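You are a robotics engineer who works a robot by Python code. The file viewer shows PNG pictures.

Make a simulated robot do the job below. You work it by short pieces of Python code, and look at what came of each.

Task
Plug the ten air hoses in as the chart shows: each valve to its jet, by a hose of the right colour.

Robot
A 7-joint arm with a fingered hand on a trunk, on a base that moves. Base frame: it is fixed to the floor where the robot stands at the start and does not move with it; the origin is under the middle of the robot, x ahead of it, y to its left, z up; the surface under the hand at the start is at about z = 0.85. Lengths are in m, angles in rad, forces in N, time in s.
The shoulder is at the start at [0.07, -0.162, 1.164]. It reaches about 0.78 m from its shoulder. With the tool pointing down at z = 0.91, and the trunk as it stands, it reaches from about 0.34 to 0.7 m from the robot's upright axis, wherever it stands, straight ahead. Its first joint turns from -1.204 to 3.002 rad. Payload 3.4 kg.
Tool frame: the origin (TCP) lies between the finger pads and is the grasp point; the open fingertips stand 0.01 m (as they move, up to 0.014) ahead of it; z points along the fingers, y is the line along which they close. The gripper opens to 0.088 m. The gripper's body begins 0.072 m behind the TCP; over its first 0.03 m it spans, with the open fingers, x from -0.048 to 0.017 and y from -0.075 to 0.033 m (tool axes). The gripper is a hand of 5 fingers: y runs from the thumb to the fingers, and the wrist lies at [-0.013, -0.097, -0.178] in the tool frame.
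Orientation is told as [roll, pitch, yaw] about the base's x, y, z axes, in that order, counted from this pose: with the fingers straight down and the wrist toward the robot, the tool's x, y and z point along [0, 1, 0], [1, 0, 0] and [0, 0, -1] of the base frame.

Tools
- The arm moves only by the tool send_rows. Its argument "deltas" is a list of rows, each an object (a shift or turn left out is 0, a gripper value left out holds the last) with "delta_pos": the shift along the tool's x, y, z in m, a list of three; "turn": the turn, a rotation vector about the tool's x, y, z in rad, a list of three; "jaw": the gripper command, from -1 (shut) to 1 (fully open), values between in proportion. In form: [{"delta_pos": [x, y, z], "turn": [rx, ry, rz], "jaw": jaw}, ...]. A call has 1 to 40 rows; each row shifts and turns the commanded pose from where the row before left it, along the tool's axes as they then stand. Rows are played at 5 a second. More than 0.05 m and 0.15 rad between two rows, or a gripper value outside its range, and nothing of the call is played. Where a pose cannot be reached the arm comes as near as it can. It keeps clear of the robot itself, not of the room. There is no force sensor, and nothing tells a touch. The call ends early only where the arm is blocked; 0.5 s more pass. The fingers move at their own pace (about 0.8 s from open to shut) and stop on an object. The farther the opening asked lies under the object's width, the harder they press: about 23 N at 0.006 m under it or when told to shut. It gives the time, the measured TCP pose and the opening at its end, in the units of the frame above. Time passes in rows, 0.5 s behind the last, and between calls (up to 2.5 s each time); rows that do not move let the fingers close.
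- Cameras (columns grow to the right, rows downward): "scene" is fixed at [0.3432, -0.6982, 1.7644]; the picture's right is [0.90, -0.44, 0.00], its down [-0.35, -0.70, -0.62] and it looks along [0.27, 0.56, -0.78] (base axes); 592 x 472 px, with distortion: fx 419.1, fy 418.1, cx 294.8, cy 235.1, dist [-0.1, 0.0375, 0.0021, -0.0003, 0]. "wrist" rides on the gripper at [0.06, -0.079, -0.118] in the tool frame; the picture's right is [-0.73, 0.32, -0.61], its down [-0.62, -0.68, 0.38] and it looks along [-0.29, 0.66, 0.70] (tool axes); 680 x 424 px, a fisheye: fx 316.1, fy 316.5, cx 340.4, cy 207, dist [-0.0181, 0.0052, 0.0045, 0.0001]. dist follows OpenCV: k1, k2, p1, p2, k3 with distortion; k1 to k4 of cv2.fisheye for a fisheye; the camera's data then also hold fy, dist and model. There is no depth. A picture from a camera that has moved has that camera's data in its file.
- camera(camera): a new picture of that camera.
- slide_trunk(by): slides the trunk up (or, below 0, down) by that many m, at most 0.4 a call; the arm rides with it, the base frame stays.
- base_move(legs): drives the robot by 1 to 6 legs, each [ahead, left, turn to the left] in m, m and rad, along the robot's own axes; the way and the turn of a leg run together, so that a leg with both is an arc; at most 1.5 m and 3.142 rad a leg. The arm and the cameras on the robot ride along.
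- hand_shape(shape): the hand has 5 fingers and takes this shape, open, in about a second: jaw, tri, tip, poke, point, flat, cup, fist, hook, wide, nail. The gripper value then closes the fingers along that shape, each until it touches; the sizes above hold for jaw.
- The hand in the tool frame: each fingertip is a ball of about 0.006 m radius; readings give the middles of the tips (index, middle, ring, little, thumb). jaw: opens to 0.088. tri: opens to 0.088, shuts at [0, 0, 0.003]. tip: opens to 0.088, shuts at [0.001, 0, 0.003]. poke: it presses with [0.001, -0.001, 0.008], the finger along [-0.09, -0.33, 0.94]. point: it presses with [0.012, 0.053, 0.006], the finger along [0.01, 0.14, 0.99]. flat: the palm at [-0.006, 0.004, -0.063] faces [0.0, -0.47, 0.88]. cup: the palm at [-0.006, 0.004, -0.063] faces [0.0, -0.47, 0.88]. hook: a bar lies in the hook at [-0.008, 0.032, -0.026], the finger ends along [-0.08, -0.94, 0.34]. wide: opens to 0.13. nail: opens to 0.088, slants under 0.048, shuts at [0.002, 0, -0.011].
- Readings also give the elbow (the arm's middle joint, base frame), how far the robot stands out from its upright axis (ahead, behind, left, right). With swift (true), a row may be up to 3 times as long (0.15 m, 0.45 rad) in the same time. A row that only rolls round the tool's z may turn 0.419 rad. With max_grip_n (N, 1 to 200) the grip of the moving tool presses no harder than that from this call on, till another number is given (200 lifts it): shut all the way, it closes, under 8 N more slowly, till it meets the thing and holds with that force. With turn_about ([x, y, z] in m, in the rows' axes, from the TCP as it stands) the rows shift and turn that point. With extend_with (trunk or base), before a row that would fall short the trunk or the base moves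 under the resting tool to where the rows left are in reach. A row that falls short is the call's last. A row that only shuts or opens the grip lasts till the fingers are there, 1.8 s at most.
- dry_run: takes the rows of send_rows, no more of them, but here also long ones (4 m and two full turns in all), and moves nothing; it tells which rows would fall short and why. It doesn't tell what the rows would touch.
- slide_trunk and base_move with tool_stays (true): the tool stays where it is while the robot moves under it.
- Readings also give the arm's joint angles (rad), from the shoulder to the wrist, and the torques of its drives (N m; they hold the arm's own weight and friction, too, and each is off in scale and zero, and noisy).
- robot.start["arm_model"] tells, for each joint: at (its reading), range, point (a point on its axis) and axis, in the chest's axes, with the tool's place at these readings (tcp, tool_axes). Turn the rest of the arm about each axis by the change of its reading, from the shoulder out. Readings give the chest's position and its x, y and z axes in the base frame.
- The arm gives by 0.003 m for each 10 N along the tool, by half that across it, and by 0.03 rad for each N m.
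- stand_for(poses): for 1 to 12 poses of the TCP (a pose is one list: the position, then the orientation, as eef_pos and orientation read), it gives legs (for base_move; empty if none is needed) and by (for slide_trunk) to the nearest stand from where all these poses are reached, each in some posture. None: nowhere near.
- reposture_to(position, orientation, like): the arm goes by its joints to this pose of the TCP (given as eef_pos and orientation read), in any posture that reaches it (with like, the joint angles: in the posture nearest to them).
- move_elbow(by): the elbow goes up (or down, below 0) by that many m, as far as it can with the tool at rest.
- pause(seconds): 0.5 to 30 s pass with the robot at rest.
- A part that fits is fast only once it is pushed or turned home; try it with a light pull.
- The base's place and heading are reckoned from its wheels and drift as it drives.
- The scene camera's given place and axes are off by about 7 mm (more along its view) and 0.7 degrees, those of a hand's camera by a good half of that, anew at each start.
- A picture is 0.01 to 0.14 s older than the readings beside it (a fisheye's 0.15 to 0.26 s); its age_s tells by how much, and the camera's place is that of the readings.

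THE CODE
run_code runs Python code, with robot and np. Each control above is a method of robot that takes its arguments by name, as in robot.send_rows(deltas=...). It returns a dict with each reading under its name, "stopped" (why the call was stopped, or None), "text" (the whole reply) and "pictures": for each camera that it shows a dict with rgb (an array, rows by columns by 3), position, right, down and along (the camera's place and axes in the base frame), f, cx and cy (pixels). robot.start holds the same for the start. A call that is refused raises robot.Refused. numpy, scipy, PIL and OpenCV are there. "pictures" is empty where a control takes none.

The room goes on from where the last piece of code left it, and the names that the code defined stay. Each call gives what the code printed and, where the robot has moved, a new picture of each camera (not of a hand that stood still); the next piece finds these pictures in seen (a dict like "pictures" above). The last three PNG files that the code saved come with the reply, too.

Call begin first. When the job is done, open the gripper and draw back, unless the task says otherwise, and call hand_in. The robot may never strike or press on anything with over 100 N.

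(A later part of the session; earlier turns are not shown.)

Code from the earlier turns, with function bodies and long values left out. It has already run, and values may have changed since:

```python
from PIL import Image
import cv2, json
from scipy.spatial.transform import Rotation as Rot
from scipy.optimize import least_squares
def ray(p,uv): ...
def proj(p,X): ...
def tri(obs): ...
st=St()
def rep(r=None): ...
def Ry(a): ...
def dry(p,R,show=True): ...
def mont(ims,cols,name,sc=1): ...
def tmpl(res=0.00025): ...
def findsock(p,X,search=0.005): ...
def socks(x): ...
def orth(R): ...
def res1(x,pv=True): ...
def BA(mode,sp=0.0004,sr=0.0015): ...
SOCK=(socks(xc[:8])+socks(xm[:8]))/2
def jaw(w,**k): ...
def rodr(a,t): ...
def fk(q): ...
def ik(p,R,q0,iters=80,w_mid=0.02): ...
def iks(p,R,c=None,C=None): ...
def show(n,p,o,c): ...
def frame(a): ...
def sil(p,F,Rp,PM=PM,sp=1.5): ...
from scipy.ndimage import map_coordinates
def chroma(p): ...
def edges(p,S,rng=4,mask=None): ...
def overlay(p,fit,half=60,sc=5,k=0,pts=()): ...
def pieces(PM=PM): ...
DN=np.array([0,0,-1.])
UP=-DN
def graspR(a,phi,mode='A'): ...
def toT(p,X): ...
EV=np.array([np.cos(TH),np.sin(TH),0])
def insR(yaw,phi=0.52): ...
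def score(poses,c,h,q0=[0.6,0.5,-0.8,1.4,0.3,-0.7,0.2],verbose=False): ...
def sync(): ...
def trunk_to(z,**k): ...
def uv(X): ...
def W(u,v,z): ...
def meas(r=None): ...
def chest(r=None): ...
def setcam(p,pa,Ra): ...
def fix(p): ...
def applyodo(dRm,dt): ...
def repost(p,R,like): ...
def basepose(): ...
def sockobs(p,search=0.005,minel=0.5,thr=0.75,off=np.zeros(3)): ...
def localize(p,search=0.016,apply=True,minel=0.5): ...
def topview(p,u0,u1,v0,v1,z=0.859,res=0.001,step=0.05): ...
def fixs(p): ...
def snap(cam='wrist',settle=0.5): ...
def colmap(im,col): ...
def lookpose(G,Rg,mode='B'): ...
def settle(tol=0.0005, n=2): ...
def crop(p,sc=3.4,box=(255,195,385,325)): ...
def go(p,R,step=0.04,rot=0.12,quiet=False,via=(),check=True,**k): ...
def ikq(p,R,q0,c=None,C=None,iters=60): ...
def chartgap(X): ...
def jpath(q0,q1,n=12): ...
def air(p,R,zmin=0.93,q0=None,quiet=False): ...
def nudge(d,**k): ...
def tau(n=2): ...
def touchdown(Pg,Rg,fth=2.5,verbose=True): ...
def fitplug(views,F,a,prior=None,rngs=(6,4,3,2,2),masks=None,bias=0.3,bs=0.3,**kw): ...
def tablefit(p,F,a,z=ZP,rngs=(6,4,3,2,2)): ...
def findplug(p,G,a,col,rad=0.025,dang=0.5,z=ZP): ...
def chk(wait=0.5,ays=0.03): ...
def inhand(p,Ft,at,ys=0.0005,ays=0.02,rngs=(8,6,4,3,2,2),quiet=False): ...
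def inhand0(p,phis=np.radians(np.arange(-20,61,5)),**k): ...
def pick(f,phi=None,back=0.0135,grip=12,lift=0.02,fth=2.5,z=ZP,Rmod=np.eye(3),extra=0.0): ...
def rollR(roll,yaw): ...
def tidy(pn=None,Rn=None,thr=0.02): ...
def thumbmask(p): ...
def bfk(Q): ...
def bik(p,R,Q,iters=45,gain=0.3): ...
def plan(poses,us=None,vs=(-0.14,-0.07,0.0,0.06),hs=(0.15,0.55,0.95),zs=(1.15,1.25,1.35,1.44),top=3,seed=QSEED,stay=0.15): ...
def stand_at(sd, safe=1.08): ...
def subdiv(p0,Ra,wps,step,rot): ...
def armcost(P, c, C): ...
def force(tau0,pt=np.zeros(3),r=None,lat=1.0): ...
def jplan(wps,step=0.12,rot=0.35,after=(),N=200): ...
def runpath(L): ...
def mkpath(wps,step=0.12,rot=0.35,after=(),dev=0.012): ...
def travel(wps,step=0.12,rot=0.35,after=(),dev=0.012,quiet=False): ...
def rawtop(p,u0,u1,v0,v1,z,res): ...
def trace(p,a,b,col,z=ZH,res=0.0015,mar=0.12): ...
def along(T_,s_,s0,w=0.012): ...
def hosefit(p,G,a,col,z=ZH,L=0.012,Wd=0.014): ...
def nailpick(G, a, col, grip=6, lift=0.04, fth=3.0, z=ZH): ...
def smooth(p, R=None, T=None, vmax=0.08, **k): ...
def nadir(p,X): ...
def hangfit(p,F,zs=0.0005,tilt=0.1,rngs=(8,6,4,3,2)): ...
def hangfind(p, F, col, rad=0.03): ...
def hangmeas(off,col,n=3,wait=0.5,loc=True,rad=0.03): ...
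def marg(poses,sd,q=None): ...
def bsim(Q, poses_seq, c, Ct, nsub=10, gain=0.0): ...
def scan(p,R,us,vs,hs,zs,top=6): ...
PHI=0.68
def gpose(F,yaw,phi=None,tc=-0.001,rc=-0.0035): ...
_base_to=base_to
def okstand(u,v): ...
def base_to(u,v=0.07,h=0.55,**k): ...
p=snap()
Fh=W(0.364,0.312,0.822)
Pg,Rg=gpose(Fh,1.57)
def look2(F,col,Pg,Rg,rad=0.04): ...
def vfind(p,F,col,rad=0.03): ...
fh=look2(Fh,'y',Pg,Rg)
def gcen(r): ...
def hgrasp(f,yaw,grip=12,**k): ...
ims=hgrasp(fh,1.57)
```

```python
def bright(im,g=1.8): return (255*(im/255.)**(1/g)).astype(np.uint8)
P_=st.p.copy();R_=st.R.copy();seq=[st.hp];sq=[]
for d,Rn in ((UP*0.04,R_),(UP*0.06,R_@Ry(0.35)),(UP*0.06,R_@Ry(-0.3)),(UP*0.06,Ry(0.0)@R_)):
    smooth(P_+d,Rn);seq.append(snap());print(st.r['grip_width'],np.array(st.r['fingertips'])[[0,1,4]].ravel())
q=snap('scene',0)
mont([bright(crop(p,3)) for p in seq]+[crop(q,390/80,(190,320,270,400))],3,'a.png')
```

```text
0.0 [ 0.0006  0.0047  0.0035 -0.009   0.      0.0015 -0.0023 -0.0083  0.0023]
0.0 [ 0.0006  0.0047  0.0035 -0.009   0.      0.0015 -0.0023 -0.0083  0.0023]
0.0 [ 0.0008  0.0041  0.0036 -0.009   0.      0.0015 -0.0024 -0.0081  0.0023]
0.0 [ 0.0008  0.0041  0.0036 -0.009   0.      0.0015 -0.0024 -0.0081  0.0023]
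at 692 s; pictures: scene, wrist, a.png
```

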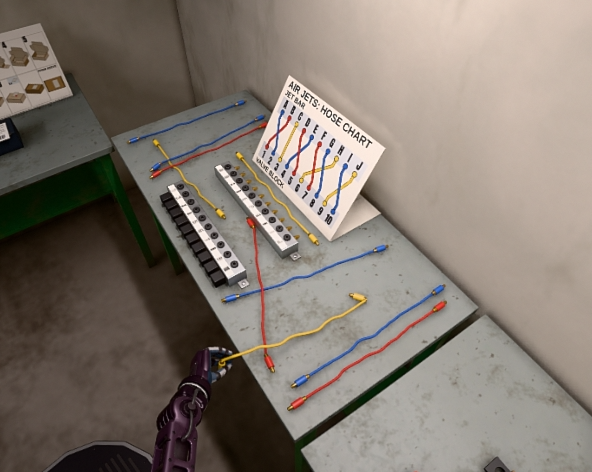

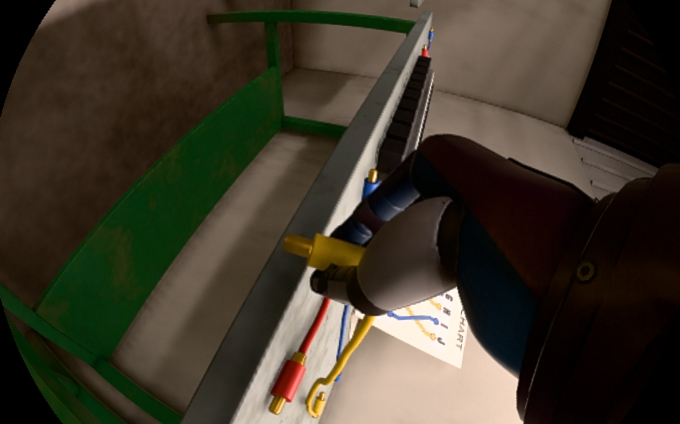

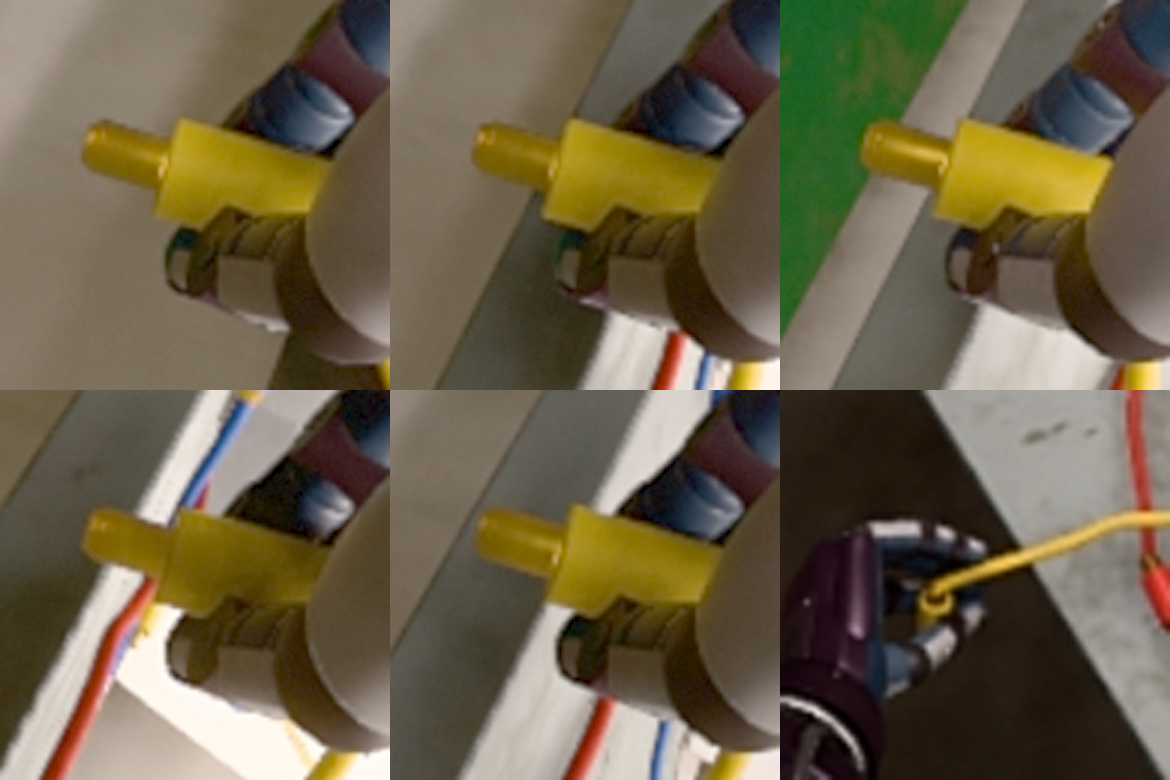

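```python
def chroma(p):
    if 'chr2' not in p:
        im=p['rgb'].astype(np.float32); r,b=im[...,0]/(1.09 if p['model']=='fisheye' else 1.0),im[...,2]
        p['chr2']=np.abs(r-b);p['nrm']=p['chr2']/(np.maximum(r,b)+20)
    return p['chr2']
def edges(p,S,rng=4,mask=None):
    if not S: return []
    C=chroma(p);ts=np.arange(-rng-3,rng+3.01,0.25)
    U=np.array([x[2] for x in S]);N=np.array([x[3] for x in S]);Pts=U[:,None]+ts[None,:,None]*N[:,None]
    pr=map_coordinates(C,[Pts[...,1],Pts[...,0]],order=1,mode='nearest');pn=map_coordinates(p['nrm'],[Pts[...,1],Pts[...,0]],order=1,mode='nearest');out=[]
    for x,q,qn in zip(S,pr,pn):
        g=(qn[:-8]-qn[8:])*np.exp(-0.5*(ts[4:-4]/(1.5*rng))**2);i=g[8:-8].argmax()+12
        if qn[i-10:i].max()<0.42 or qn[i:i+11].min()>0.36 or qn[i-10:i].max()-qn[i:i+11].min()<0.2: continue
        hi=q[i-8:i].max();lo=q[i:i+11].min()
        if hi-lo<18: continue
        mid=(hi+lo)/2;seg=q[i-7:i+8];k=np.where((seg[:-1]>=mid)&(seg[1:]<mid))[0]
        if not len(k): continue
        k=k[np.abs(k-7).argmin()];t=ts[i-7+k]+0.25*(seg[k]-mid)/(seg[k]-seg[k+1]);e=x[2]+t*x[3]
        if mask is not None and mask[int(np.clip(round(e[1]),0,mask.shape[0]-1)),int(np.clip(round(e[0]),0,mask.shape[1]-1))]: continue
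        out.append((x[0],x[1],e,x[3]))
    return out
smooth(W(0.36,0.37,1.0),insR(1.4,PHI));chk(ays=0.3)
trunk_to(1.44)
smooth(W(0.33,0.45,1.25),insR(1.0,PHI-0.2));chk(2,ays=0.3);print(st.r['joint angles'])
q=snap('scene',0)
mont([overlay(st.hp,st.h,50,6),overlay(q,dict(st.h,E=None),30,10)],2,'a.png')
```

```text
inhand tip [24.8 -7.6 -1.6] ay -0.186 phi 23.8 back 12.2 off [  6.1  -0.  -13.8] n 80 rms 0.35 w 0.0
inhand tip [25.1 -8.2 -3.4] ay -0.199 phi 21.8 back 12.2 off [  5.9  -0.1 -14.9] n 82 rms 0.27 w 0.0
[1.166, 0.548, -1.285, 1.583, 0.117, -1.108, 0.019]
at 707 s; pictures: scene, wrist, a.png
```

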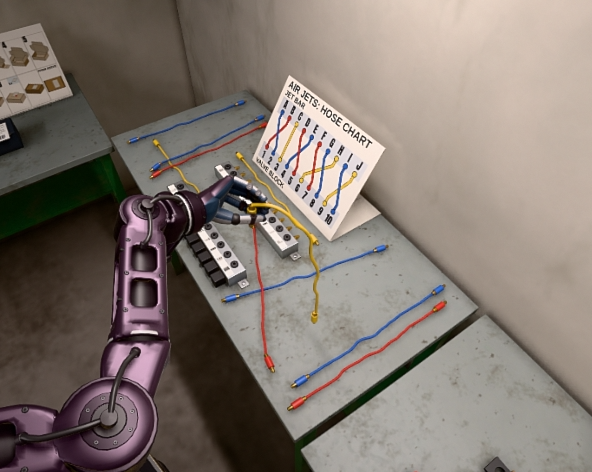

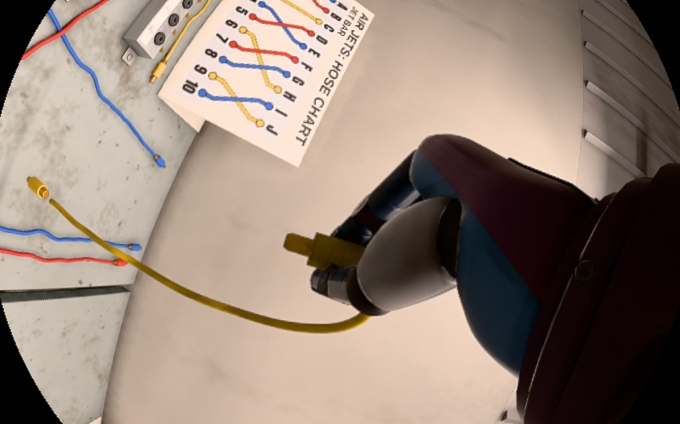

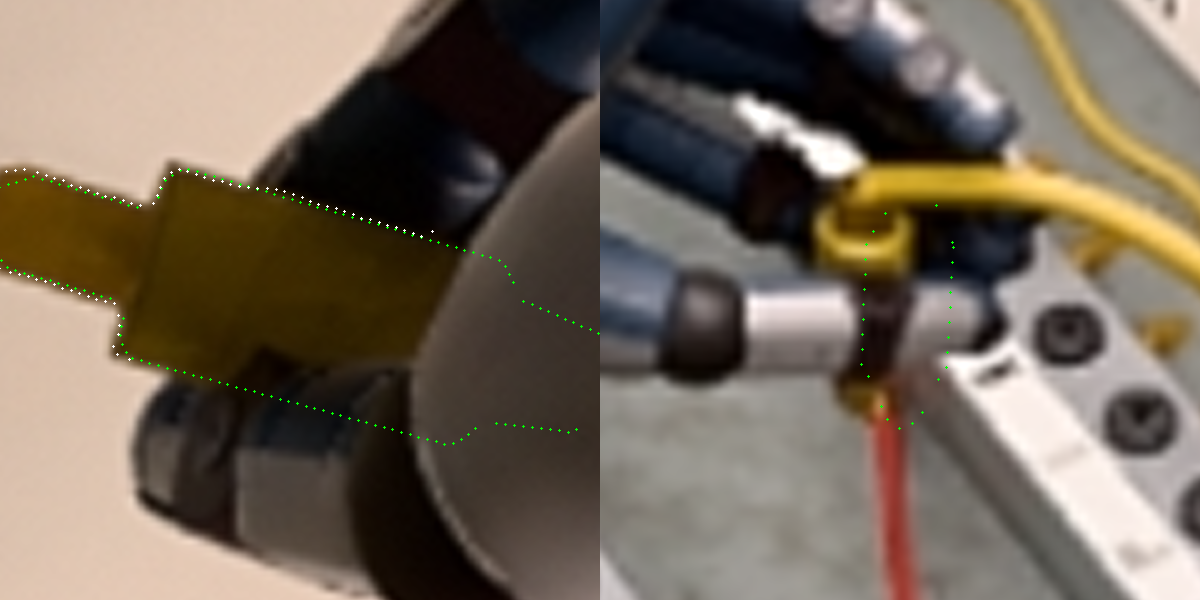

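```python
def pieces(PM=PM):
    rb,lb,rs,ls=PM['rb'],PM['lb'],PM['rs'],PM['ls']
    return [[(0,rb-0.0004),(-0.0004,rb),(-lb+0.0004,rb),(-lb,rb-0.0004)],[(0,rs),(ls-0.0025,rs),(ls-0.0002,0.0018)],[(-lb,0.0049),(-lb-0.008,0.0039)],[(-lb-0.008,0.003),(-lb-0.012,0.003)]]
base_to(0.29,-0.12,0.35)
smooth(W(0.33,0.58,1.20),insR(1.45,PHI-0.15))
st.r=robot.slide_trunk(by=-0.1);sync()
base_to(0.29,-0.20,0.35)
st.r=robot.slide_trunk(by=-0.08);sync()
smooth(W(0.33,0.40,0.93),insR(1.57,PHI-0.2))
smooth(W(0.33,0.325,0.87),insR(1.57,PHI-0.2));p=snap();print(uv(st.p),st.r['joint angles'])
```

```text
base u,v,h [ 0.295 -0.118  0.336] stop None
base u,v,h [ 0.287 -0.2    0.341] stop None
[0.33  0.325 0.87 ] [0.302, 0.827, -0.939, 1.794, -0.326, -0.309, -0.11]
at 728 s; pictures: scene, wrist
```

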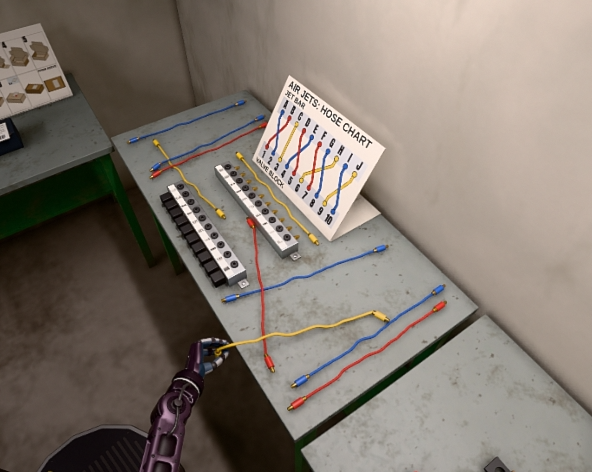

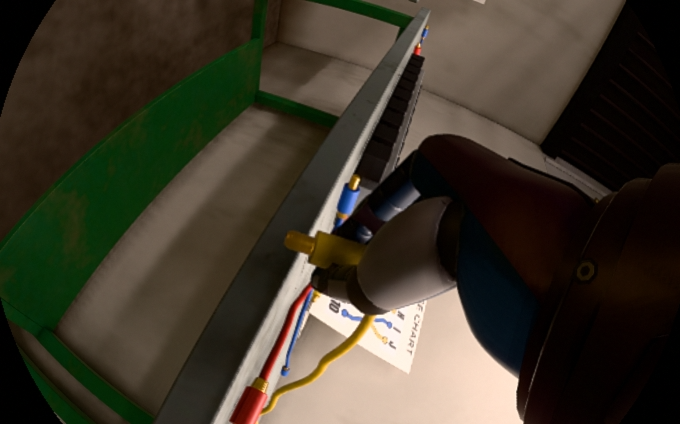

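```python
smooth(W(0.33,0.334,0.858));jaw(0.04);st.r=robot.pause(seconds=1)
go(st.p-EV*0.05+UP*0.03,st.R,step=0.015,quiet=True)
st.r=robot.hand_shape(shape='tri');jaw(0.04)
q=snap('scene',0);p=snap();Fh=vfind(p,W(0.335,0.32,0.81),'y',0.05);print(uv(Fh))
PHI=1.13
def gpose(F,yaw,phi=None,back=0.013,rc=0.0):
    phi=PHI if phi is None else phi
    R=insR(yaw,phi);r_=np.array([-np.sin(phi),0,np.cos(phi)])
    return F+UP*back-R@(np.array([0.0003,0,0.003])+r_*rc),R
def look2(F,col,Pg,Rg,rad=0.04,offs=None):
    vs=[];ob=[];h_=np.cross(Rg[:,1],UP)
    for k,d in enumerate(offs or (-h_*0.01+UP*0.07+Rg[:,1]*0.03+h_*0.04,UP*0.06-Rg[:,1]*0.04+h_*0.03)):
        go(Pg+d,Rg,step=0.02,quiet=True);p=snap()
        X=vfind(p,F,col,rad);f=fitplug([p],X,DN,prior=lambda F_,a:np.array([(F_-X)@ray(p,proj(p,X))[0]/0.01,a[0]/0.03,a[1]/0.03]),rngs=(8,5,3,2),masks=[thumbmask(p)])
        vs.append(p);ob.append((p,proj(p,f['F'])[0]));F=f['F']
    X,e=tri(ob);f=fitplug(vs,X,DN,prior=lambda F_,a:np.array([a[0]/0.03,a[1]/0.03]),rngs=(4,3,2),masks=[thumbmask(v) for v in vs])
    print('hanging plug',uv(f['F']),'tilt',uv(f['a'])[:2],'tri err',np.round(e,1),'n',f['n'],'rms',round(f['rms'],2))
    mont([bright(overlay(v,f,60,3,k),1.4) for k,v in enumerate(vs)],2,'a.png');return f
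Fh=W(0.335,0.32,0.81);Pg,Rg=gpose(Fh,1.57)
stand,qs=plan([(Pg+UP*0.07,Rg),(Pg,Rg),(Pg+UP*0.25+EV*0.1,Rg)],us=[0.2,0.3],vs=(-0.28,-0.2,-0.12),hs=(0.35,0.55,0.8),zs=(1.15,1.22,1.3),top=3,seed=np.array(st.r['joint angles']))
go(Pg+UP*0.08-EV*0.02,Rg);fh=look2(Fh,'y',Pg,Rg)
```

```text
[0.3335 0.3144 0.8007]
stand [ 0.3  -0.2   0.35  1.3 ] m 0.52 [[0.8, 0.9, -1.4, 1.7, 1.1, -0.5, -0.7], [1.2, 0.8, -1.2, 1.5, 1.5, -0.9, -1.0]]
stand [ 0.3  -0.12  0.35  1.3 ] m 0.53 [[0.6, 1.0, -1.2, 2.0, 0.7, -0.6, -0.4], [1.2, 1.0, -1.2, 1.9, 1.3, -0.9, -0.6]]
stand [ 0.3  -0.2   0.35  1.22] m 0.43 [[0.9, 1.0, -1.3, 1.9, 1.1, -0.7, -0.6], [1.5, 0.9, -1.3, 1.5, 1.7, -1.0, -0.9]]
t 739.7 uvz [0.3362 0.2981 0.9049] err [-0.8 -1.3 -0.9] w 0.0399 q [ 1.    1.01 -1.49  1.89  1.06 -0.53 -0.53]
hanging plug [0.3332 0.3152 0.8031] tilt [-0.0429  0.0032] tri err [0.9 0.8] n 46 rms 0.25
at 743 s; pictures: scene, wrist, a.png
```

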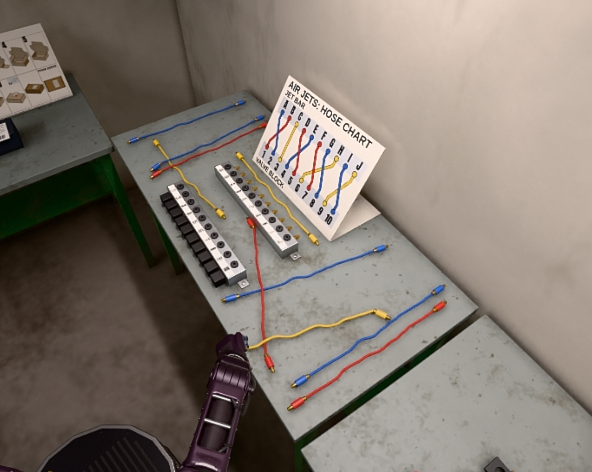

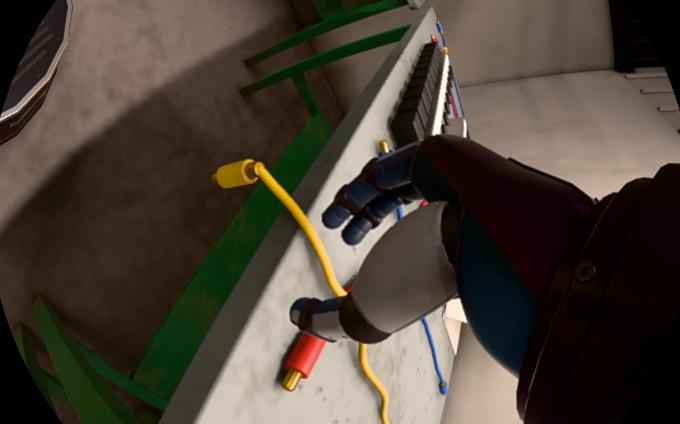

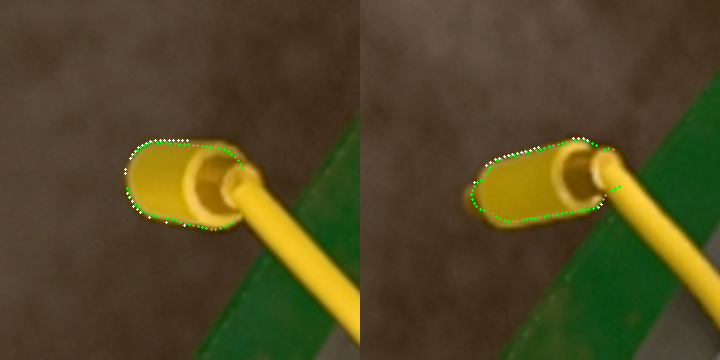

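```python
def edges(p,S,rng=4,mask=None):
    if not S: return []
    C=chroma(p);ts=np.arange(-rng-3,rng+3.01,0.25)
    U=np.array([x[2] for x in S]);N=np.array([x[3] for x in S]);Pts=U[:,None]+ts[None,:,None]*N[:,None]
    pr=map_coordinates(C,[Pts[...,1],Pts[...,0]],order=1,mode='nearest');pn=map_coordinates(p['nrm'],[Pts[...,1],Pts[...,0]],order=1,mode='nearest');out=[]
    for x,q,qn in zip(S,pr,pn):
        g=((qn[:-8]-qn[8:])+(q[:-8]-q[8:])/300)*np.exp(-0.5*(ts[4:-4]/(1.5*rng))**2);i=g[8:-8].argmax()+12
        hn,ln=qn[i-10:i].max(),qn[i:i+12].min()
        if hn<0.42 or ln>0.52 or hn-ln<0.18: continue
        hi=q[i-8:i].max();lo=q[i:i+12].min()
        if hi-lo<18 or lo>0.6*hi: continue
        mid=(hi+lo)/2;seg=q[i-7:i+8];k=np.where((seg[:-1]>=mid)&(seg[1:]<mid))[0]
        if not len(k): continue
        k=k[np.abs(k-7).argmin()];t=ts[i-7+k]+0.25*(seg[k]-mid)/(seg[k]-seg[k+1]);e=x[2]+t*x[3]
        if mask is not None and mask[int(np.clip(round(e[1]),0,mask.shape[0]-1)),int(np.clip(round(e[0]),0,mask.shape[1]-1))]: continue
        out.append((x[0],x[1],e,x[3]))
    return out
Pg,Rg=gpose(fh['F'],1.57)
fh=look2(fh['F'],'y',Pg,Rg,offs=(-EV*0.04+UP*0.03+Rg[:,1]*0.03,-EV*0.03+UP*0.04-Rg[:,1]*0.05))
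def hgrasp(f,yaw,grip=12,**k):
    Pg,Rg=gpose(f['F'],yaw,**k);h_=np.cross(Rg[:,1],DN)
    go(Pg+UP*0.03-h_*0.015,Rg,step=0.02,quiet=True)
    e=meas()[0]-st.p;go(Pg-e*0.5,Rg,step=0.01,quiet=True);p=snap()
    f2=fitplug([p],f['F'],DN,prior=lambda F_,a:np.array([(F_-f['F'])@ray(p,proj(p,f['F']))[0]/0.0003,a[0]/0.02,a[1]/0.02]),rngs=(6,4,3,2),masks=[thumbmask(p)])
    d=gpose(f2['F'],yaw,**k)[0]-p['fp'];print('pre-close error mm',np.round(uv(d)*1000,1),'tilt',np.round(uv(f2['a'])[:2],2),f2['n'],round(f2['rms'],2));ims=[overlay(p,f2,65,3)]
    if f2['n']>40 and np.linalg.norm(d)<0.008: nudge(d)
    jaw(0.0,max_grip_n=grip);p=snap(settle=1.0)
    st.h=inhand(p,toT(p,f2['F']),p['fR'].T@DN,ays=0.1);st.hp=p;ims.append(overlay(p,st.h,65,3));print(np.array(st.r['fingertips'])[[0,1,4]].round(4).tolist())
    return ims
ims=hgrasp(fh,1.57)
chk(4,ays=0.1);ims.append(overlay(st.hp,st.h,65,3));mont([bright(i,1.5) for i in ims],3,'b.png',1.3)
```

```text
hanging plug [0.3322 0.3163 0.8004] tilt [0.0047 0.0015] tri err [0.8 0.6] n 131 rms 0.43
pre-close error mm [ 0.7 -0.   1.1] tilt [-0.01 -0.01] 98 0.24
inhand tip [ 7.7 -3.4 26.4] ay -0.056 phi 73.0 back 12.6 off [ 0.8 -0.1 -0.3] n 62 rms 0.29 w 0.0083
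[[0.0073, 0.0079, 0.0042], [-0.0084, 0.0076, 0.0032], [-0.0002, -0.0116, 0.0021]]
inhand tip [ 7.8 -3.5 27.6] ay -0.063 phi 72.0 back 13.9 off [-0.2 -0.1  0.1] n 63 rms 0.32 w 0.0075
at 758 s; pictures: scene, wrist, a.png, b.png
```

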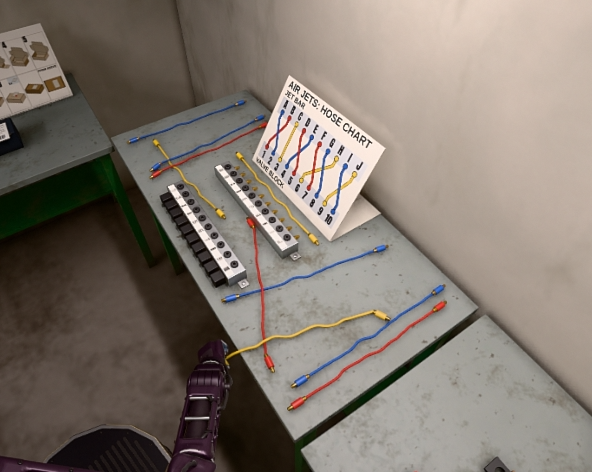

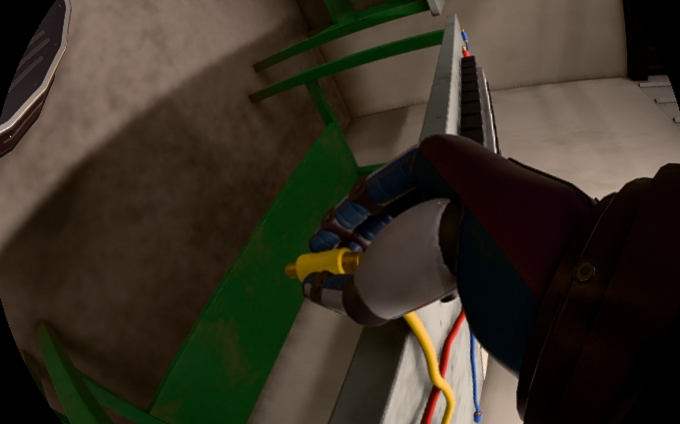

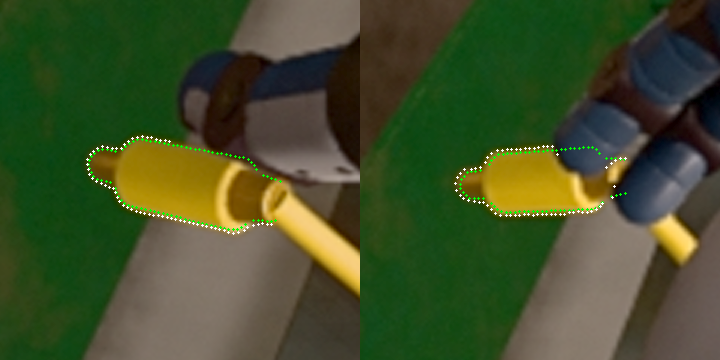

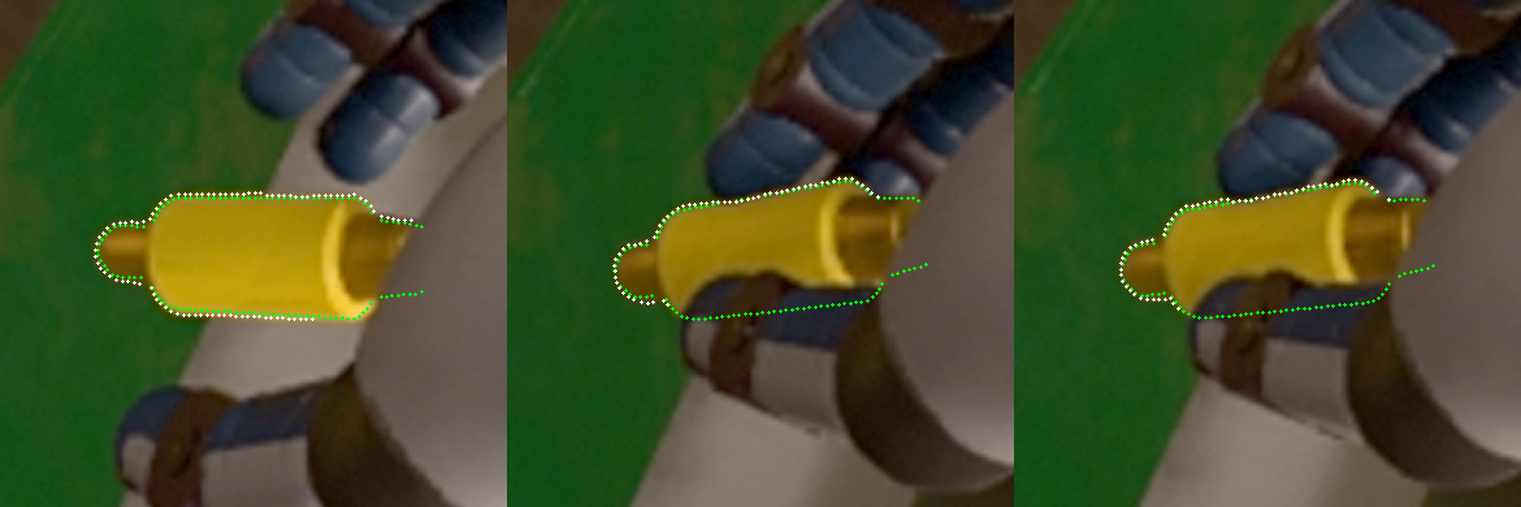

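```python
import inspect
rep()
print(st.r['chest position'],basepose())
smooth(st.p+UP*0.16,T=4)
h=chk()
p=snap('scene')
Image.fromarray(st.hp['rgb']).save('a.png')
```

```text
t 757.5 p [ 0.3591 -0.2863  0.8169] o [-0.437, -0.002, 1.716] w 0.0075 err [ 1.649  -0.7614  0.8631] [ 0.0015  0.004  -0.0005] stop None
[-0.1558, -0.3173, 1.2584] (array([-0.1586, -0.3124,  0.    ]), np.float64(0.34144806118143217))
inhand tip [ 8.  -2.7 26.6] ay -0.031 phi 72.2 back 13.2 off [-0.  0.  0.] n 62 rms 0.32 w 0.0061
at 763 s; pictures: scene, wrist, a.png
```

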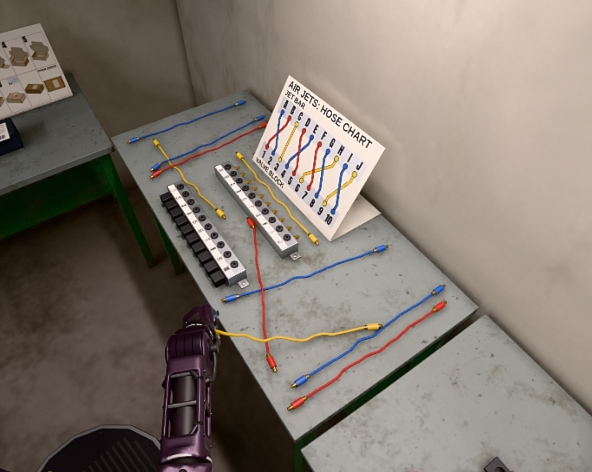

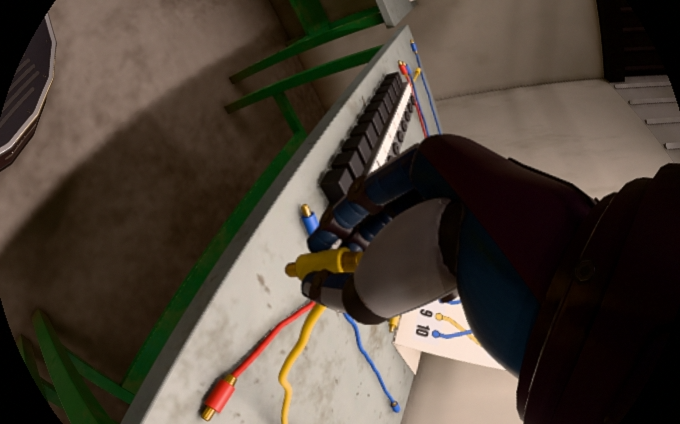

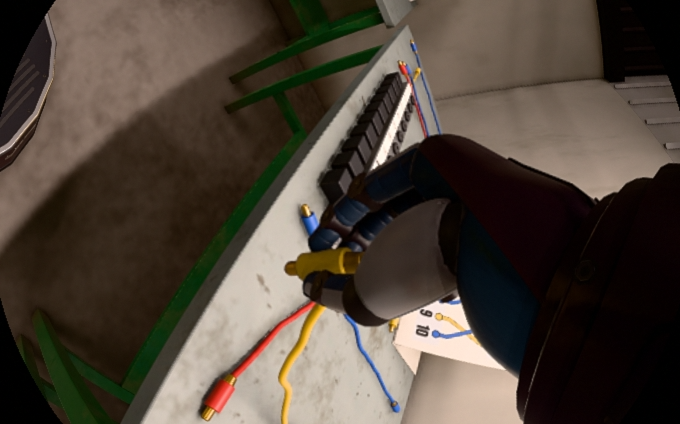

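```python
def plugR(yaw,at):
    # tool orientation with in-hand axis 'at' pointing straight down
    R0=insR(yaw,np.arctan2(at[2],at[0]));a=R0@at
    return Rot.from_rotvec(np.cross(a,DN)/max(1e-9,np.linalg.norm(np.cross(a,DN)))*np.arccos(np.clip(a@DN,-1,1))).as_matrix()@R0
def plugP(S,dz,R,h=None):
    h=h or st.h
    return S+UP*dz-R@h['tt']
for yaw in (1.57,1.1,0.6,0.0):
    R=plugR(yaw,st.h['at']);print(yaw)
    plan([(plugP(SOCK[8],0.08,R),R),(plugP(SOCK[8],-0.012,R),R)],top=2,vs=(-0.2,-0.14,-0.07,0,0.06),hs=(0.15,0.34,0.55,0.95))
    print(dry(plugP(SOCK[8],0.05,R),R,False)['text'][:200])
print(st.r['joint angles'],[j['range'] for j in robot.start['arm_model']['joints']] if 'joints' in robot.start['arm_model'] else robot.start['arm_model'])
```

```text
1.57
stand [ 0.3038 -0.14    0.34    1.25  ] m 0.52 [[1.3, 0.2, -1.3, 1.1, 1.3, -0.9, -0.6], [1.1, 0.1, -1.3, 0.9, 1.3, -0.8, -0.8]]
stand [ 0.3038 -0.2     0.55    1.25  ] m 0.5 [[1.3, 0.4, -1.2, 1.0, 1.4, -0.9, -0.8], [1.1, 0.3, -1.1, 0.7, 1.4, -0.8, -1.1]]
every row is in reach
fingertips at the last pose, as now bent (base frame): [[0.454, -0.03, 0.966], [0.468, -0.028, 0.972], [0.466, -0.041, 1.031], [0.474, -0.041, 1.038], [0.463, -0.049, 0.97]]
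1.1
stand [ 0.2037 -0.2     0.34    1.25  ] m 0.51 [[1.3, 0.4, -1.3, 1.2, 1.0, -0.9, -0.2], [1.1, 0.3, -1.3, 1.0, 1.0, -0.7, -0.3]]
stand [ 0.2037 -0.14    0.34    1.35  ] m 0.54 [[1.0, 0.4, -1.2, 1.4, 0.7, -0.9, -0.0], [0.8, 0.3, -1.2, 1.1, 0.7, -0.6, -0.1]]
every row is in reach
fingertips at the last pose, as now bent (base frame): [[0.459, -0.027, 0.966], [0.472, -0.032, 0.972], [0.464, -0.042, 1.031], [0.472, -0.046, 1.038], [0.458, -0.048, 0.97]]
0.6
stand [ 0.1041 -0.2     0.55    1.44  ] m 0.58 [[0.7, 0.6, -0.9, 1.2, 0.3, -0.8, 0.4], [0.7, 0.4, -0.9, 0.6, 0.3, -0.4, 0.3]]
stand [ 0.0041 -0.2     0.34    1.35  ] m 0.52 [[0.9, 0.7, -1.0, 1.4, 0.6, -0.9, 0.2], [0.8, 0.6, -1.0, 1.1, 0.5, -0.6, 0.2]]
every row is in reach
fingertips at the last pose, as now bent (base frame): [[0.465, -0.027, 0.966], [0.475, -0.037, 0.972], [0.462, -0.043, 1.031], [0.467, -0.05, 1.038], [0.455, -0.045, 0.97]]
0.0
stand [-0.1949 -0.14    0.34    1.44  ] m 0.55 [[0.5, 0.9, -0.7, 1.3, 0.3, -0.9, 0.7], [0.5, 0.6, -0.7, 0.8, 0.2, -0.6, 0.7]]
stand [-0.0949 -0.2     0.95    1.25  ] m 0.61 [[0.1, 2.0, -0.9, 1.8, 0.8, -0.7, 1.4], [0.1, 1.7, -1.0, 1.6, 0.6, -0.7, 1.5]]
would fall short: row 1 (row 1: the arm is stretched; short by 0.017 m and 0.087 rad; no clear posture reaches the last pose from here; it does with the base 0.1 m ahead and 0.0 to the left; it does w
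[1.199, 1.038, -1.496, 1.948, 1.229, -0.651, -0.557] {'at': [2.37714, 0.13875, -1.70379, 1.95233, -1.46276, 1.40988, -1.34722], 'range': [[-1.15192, 2.96706], [-0.40143, 2.56563], [-2.56563, 2.56563], [0.03491, 2.51327], [-2.86234, 2.86234], [-1.41372, 1.41372], [-3.00197, 3.00197]], 'point': [[0.0694, -0.0943, 0.0001], [0.0694, -0.1609, 0.0001], [0.1329, -0.1737, 0.0664], [0.2865, -0.1755, 0.2213], [0.3001, -0.0883, 0.2186], [0.2862, 0.0826, 0.1724], [0.3193, 0.0825, 0.1285]], 'axis': [[0.0, -1.0, 0.0007], [0.7221, -0.0005, -0.6918], [0.6851, -0.1378, 0.7153], [-0.703, 0.1317, 0.6988], [-0.0783, 0.9624, -0.2602], [-0.7785, -0.222, -0.5871], [0.6022, -0.0004, -0.7984]], 'slides': [False, False, False, False, False, False, False], 'tcp': [0.3831, 0.0951, -0.0054], 'tool_axes': [[0.0, 1.0, -0.0005], [1.0, 0.0, 0.0005], [0.0005, -0.0005, -1.0]]}
at 763 s; pictures: scene, wrist
```

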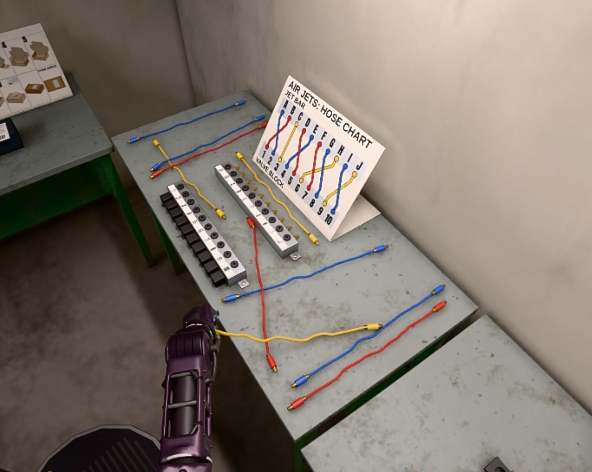

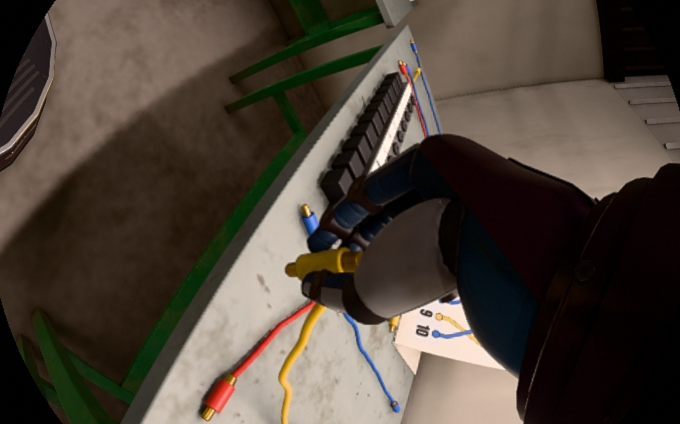

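```python
R=plugR(1.2,st.h['at'])
smooth(plugP(SOCK[8],0.06,R),R,T=5)
h=chk()
localize(st.hp,search=0.02,minel=0.4)
h=inhand(st.hp,h['Ft'],h['at']);st.h=h
print('tip uvz',uv(h['tip']),'socket',uv(SOCK[8]),'a',h['a'])
mont([overlay(st.hp,h,half=70,sc=5,pts=[SOCK[i] for i in range(20)])],1,'a.png')
```

```text
inhand tip [ 7.  -3.1 27.3] ay -0.027 phi 74.9 back 13.7 off [ 0.4 -0.  -0.1] n 53 rms 0.35 w 0.0069
localize n 11 shift mm [-7.6342  3.0674] rot 0.0087 rms mm 0.22
inhand tip [ 6.9 -2.9 27.3] ay -0.02 phi 75.2 back 13.6 off [ 0.4 -0.1 -0.1] n 53 rms 0.35 w 0.0069
tip uvz [0.1023 0.447  0.9539] socket [0.1056 0.4512 0.8941] a [ 0.0546  0.0031 -0.9985]
at 769 s; pictures: scene, wrist, a.png
```

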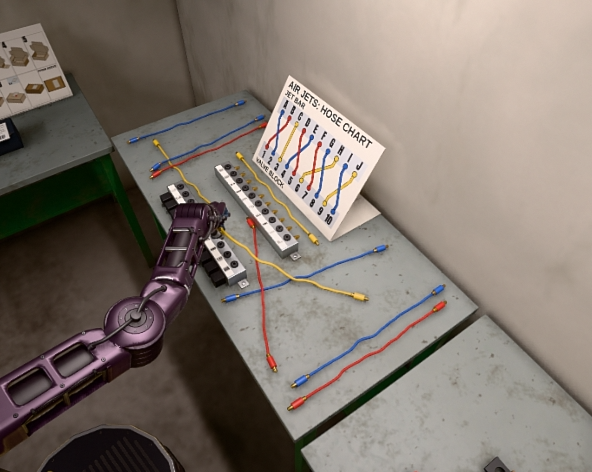

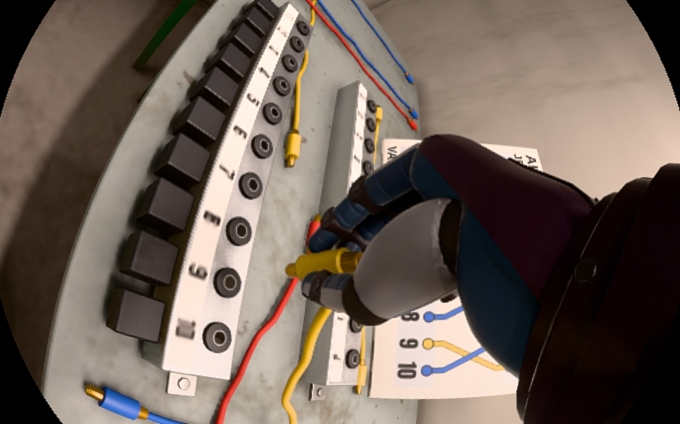

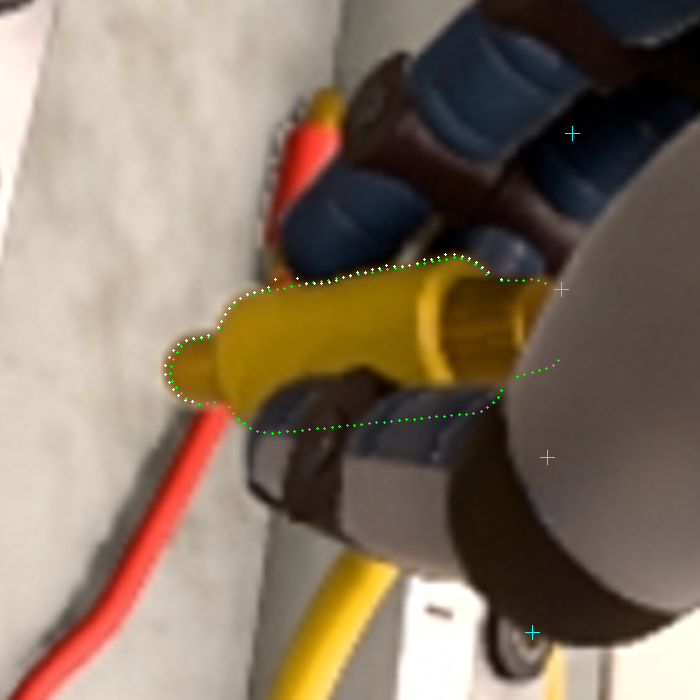

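```python
S=SOCK[8]
R=plugR(1.2,st.h['at'])
smooth(plugP(S,0.012,R),R,T=2.4)
h=chk(0.3)
localize(st.hp,search=0.004,minel=0.4)
h=inhand(st.hp,h['Ft'],h['at']);st.h=h
print('tip-S mm',np.round((h['tip']-S)*1000,1),'a',h['a'], 'fp-cmd',np.round((st.hp['fp']-st.p)*1000,1))
i1=overlay(st.hp,h,half=60,sc=5,pts=[SOCK[i] for i in range(20)])
R=plugR(1.2,st.h['at'])
smooth(plugP(S,0.003,R),R,T=1.2)
h=chk(0.3)
print('tip-S mm',np.round((h['tip']-S)*1000,1),'a',h['a'], 'fp-cmd',np.round((st.hp['fp']-st.p)*1000,1))
mont([i1,overlay(st.hp,h,half=60,sc=5,pts=[SOCK[i] for i in range(20)])],2,'a.png')
```

```text
Traceback (most recent call last):
  File "code89", line 4, in <module>
    h=chk(0.3)
  File "code40", line 3, in chk
    p=snap(settle=wait);h=inhand(p,st.h['Ft'],st.h['at'],ays=ays);st.h=h;st.hp=p;return h
  File "code21", line 11, in snap
    p=_snap(cam,settle)
  File "code4", line 6, in snap
    if settle: st.r=robot.pause(seconds=settle)
                    ~~~~~~~~~~~^^^^^^^^^^^^^^^^
Refused: 0.3 is not a number from 0.5 to 30
at 772 s; pictures: scene, wrist
```

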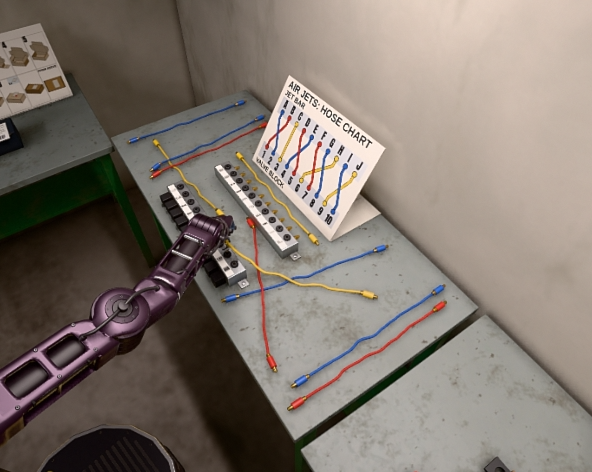

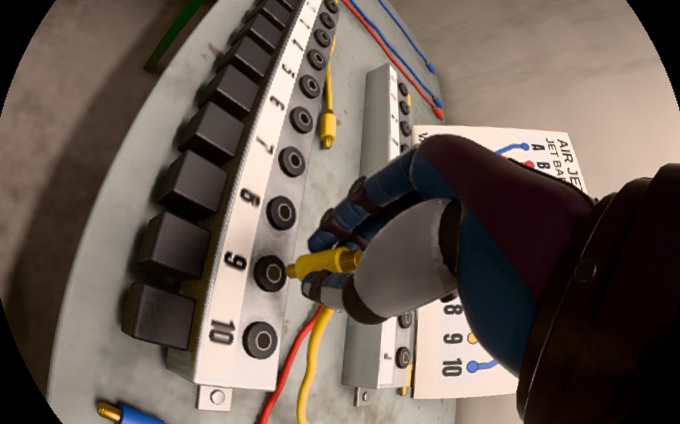

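```python
h=chk(0)
localize(st.hp,search=0.004,minel=0.4)
h=inhand(st.hp,h['Ft'],h['at']);st.h=h
print('tip-S mm',np.round((h['tip']-S)*1000,1),'a',h['a'], 'fp-cmd',np.round((st.hp['fp']-st.p)*1000,1))
i1=overlay(st.hp,h,half=60,sc=5,pts=[SOCK[i] for i in range(20)])
R=plugR(1.2,st.h['at'])
smooth(plugP(S,0.003,R),R,T=1.2)
h=chk(0.5)
print('tip-S mm',np.round((h['tip']-S)*1000,1),'a',h['a'], 'fp-cmd',np.round((st.hp['fp']-st.p)*1000,1))
mont([i1,overlay(st.hp,h,half=60,sc=5,pts=[SOCK[i] for i in range(20)])],2,'a.png')
```

```text
inhand tip [ 6.6 -3.3 27.5] ay -0.036 phi 75.9 back 13.1 off [-0.1 -0.1  0. ] n 61 rms 0.31 w 0.0055
localize n 7 shift mm [-0.7868 -0.1208] rot -0.0019 rms mm 0.35
inhand tip [ 6.3 -3.  27.6] ay -0.022 phi 76.9 back 13.1 off [-0.  -0.1  0. ] n 59 rms 0.37 w 0.0055
tip-S mm [ 0.4 -0.7 12.5] a [ 0.0273 -0.0083 -0.9996] fp-cmd [ 0.8 -0.4  0.6]
inhand tip [ 6.7 -3.3 27.6] ay -0.038 phi 75.9 back 13.1 off [-0.1 -0.1  0. ] n 60 rms 0.3 w 0.0055
tip-S mm [-1.1 -1.4  5.4] a [-0.0133 -0.0129 -0.9998] fp-cmd [-0.9 -1.1  2.4]
at 774 s; pictures: scene, wrist, a.png
```

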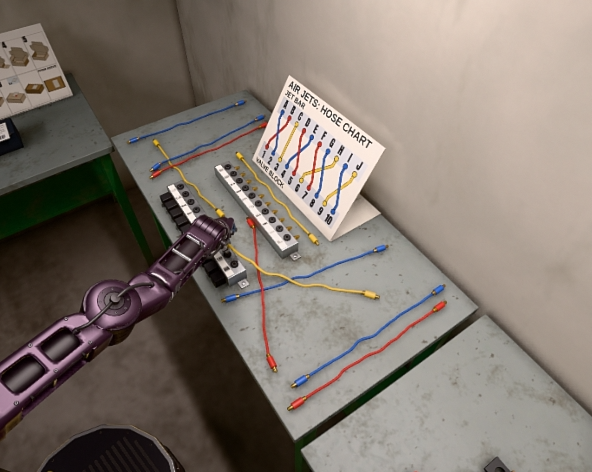

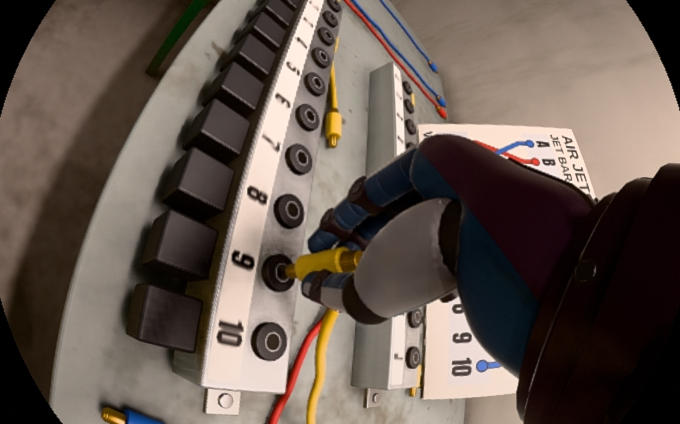

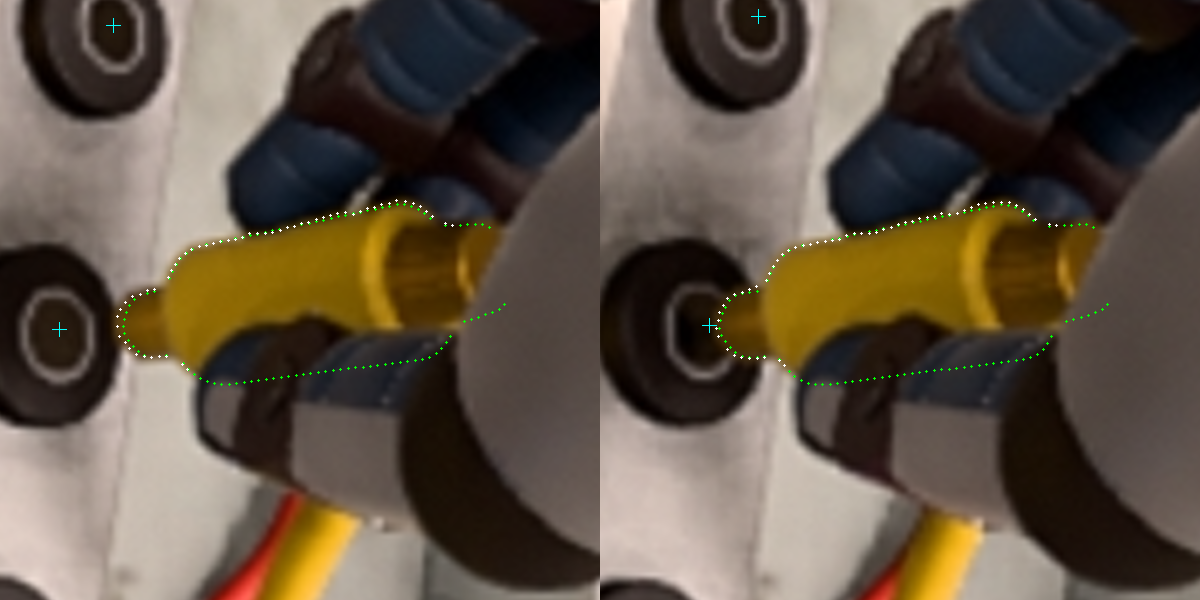

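```python
def pnp(p,search=0.004,sp=0.0012,sr=0.006,skip=(),quiet=True):
    ob=[o for o in sockobs(p,search,0.35,0.72) if o[0] not in skip]
    if len(ob)<2: print('pnp: only',len(ob));return None
    I=[o[0] for o in ob];U=np.array([o[1] for o in ob]);P0,R0=p['fp'].copy(),p['fR'].copy();q=dict(p)
    def res(x):
        setcam(q,P0+x[:3],Rot.from_rotvec(x[3:]).as_matrix()@R0)
        return np.r_[(proj(q,SOCK[I])-U).ravel()/0.25,x[:3]/sp,x[3:]/sr]
    f=least_squares(res,np.zeros(6),loss='soft_l1',x_scale=0.001);x=f.x
    setcam(p,P0+x[:3],Rot.from_rotvec(x[3:]).as_matrix()@R0)
    if not quiet: print('pnp',I,np.round(x*1000,1),'rms',round(np.sqrt(np.mean(f.fun[:-6]**2))*0.25,2))
    return x
def tipw(h=None,p=None):
    h=h or st.h;p=p or st.hp
    return p['fp']+p['fR']@h['tt'],p['fR']@h['at']
pnp(st.hp,quiet=False,skip=(8,))
t,a=tipw();print('tip-S',np.round((t-S)*1000,1),a,'fp-cmd',np.round((st.hp['fp']-st.p)*1000,1))
for k in range(2):
    h=chk(0);pnp(st.hp,quiet=False,skip=(8,));t,a=tipw();print('tip-S',np.round((t-S)*1000,1),a,'fp-cmd',np.round((st.hp['fp']-st.p)*1000,1))
```

```text
pnp [1, 2, 3, 4, 5, 6, 7, 9, 19] [ 1.2  1.2 -0.7  2.2 -2.1  1.7] rms 0.08
tip-S [ 0.1 -0.1  4.7] [-0.0112 -0.0107 -0.9999] fp-cmd [0.3 0.1 1.8]
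inhand tip [ 6.6 -3.2 27.5] ay -0.034 phi 76.0 back 13.1 off [-0.1 -0.1  0. ] n 59 rms 0.31 w 0.0055
pnp [1, 2, 3, 4, 5, 6, 7, 9, 19] [ 1.2  1.2 -0.7  2.3 -2.1  1.7] rms 0.07
tip-S [ 0.2 -0.1  4.7] [-0.0078 -0.0082 -0.9999] fp-cmd [0.3 0.1 1.7]
inhand tip [ 6.7 -3.3 27.5] ay -0.037 phi 75.8 back 13.1 off [-0.1 -0.1  0. ] n 60 rms 0.34 w 0.0055
pnp [1, 2, 3, 4, 5, 6, 7, 9, 19] [ 1.2  1.2 -0.7  2.3 -2.   1.8] rms 0.08
tip-S [ 0.1 -0.1  4.7] [-0.0115 -0.0098 -0.9999] fp-cmd [0.3 0.1 1.8]
at 774 s; pictures: none, as the robot has not moved
```

```python
def state(t0=None,wait=0):
    p=snap(settle=wait);h=inhand(p,st.h['Ft'],st.h['at'],ays=0.03,quiet=True);st.h=h;st.hp=p
    pnp(p,skip=(st.si,));t,a=tipw();S=SOCK[st.si]
    F=force(t0) if t0 is not None else np.zeros(3)
    print('tip-S',np.round((t-S)*1000,1),'a',np.round(a[:2],3),'tt',np.round(h['tt']*1000,1),'phi',round(np.degrees(h['phi']),1),'F',np.round(F,1),'lag',np.round((p['fp']-st.p)*1000,1),'w',st.r['grip_width'],'n',h['n'])
    return t-S,F
st.si=8
nudge(DN*0.002);t0=tau();state(t0)
ims=[]
for k in range(5):
    nudge(DN*0.002);d,F=state(t0);ims.append(overlay(st.hp,st.h,half=50,sc=4,pts=[S]))
    if F[2]>5: break
mont(ims,3,'a.png')
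```

```text
tip-S [-0.7 -0.9  2.1] a [-0.02  -0.018] tt [ 6.9 -3.6 27.7] phi 75.5 F [ 0.1  0.2 -0.3] lag [-0.3 -0.4  1.3] w 0.0055 n 60
tip-S [-1.4 -0.7 -0.2] a [-0.006 -0.012] tt [ 6.6 -3.4 28. ] phi 76.3 F [-0.1 -0.2  0.5] lag [-1.4 -0.4  1.2] w 0.0055 n 60
tip-S [-1.4 -0.7 -0.6] a [ 0.006 -0.005] tt [ 6.3 -3.2 27.8] phi 76.8 F [-0.3  0.2  0.3] lag [-1.7 -0.5  2.7] w 0.0055 n 59
tip-S [-0.1 -0.1 -2.1] a [ 0.064 -0.002] tt [ 4.7 -2.3 27.9] phi 79.9 F [2.1 0.1 1. ] lag [-2.1 -0.4  2.8] w 0.0053 n 58
tip-S [-0.  -0.1 -2.2] a [ 0.111 -0.008] tt [ 3.2 -2.  27.7] phi 83.1 F [3.4 1.5 0.7] lag [-3.3 -0.3  4.2] w 0.0053 n 56
tip-S [ 0.5  0.3 -2.9] a [ 0.14  -0.012] tt [ 2.6 -1.4 27.8] phi 84.8 F [ 2.  -0.3  6.2] lag [-3.4 -0.3  5.5] w 0.0054 n 52
at 779 s; pictures: scene, wrist, a.png
```

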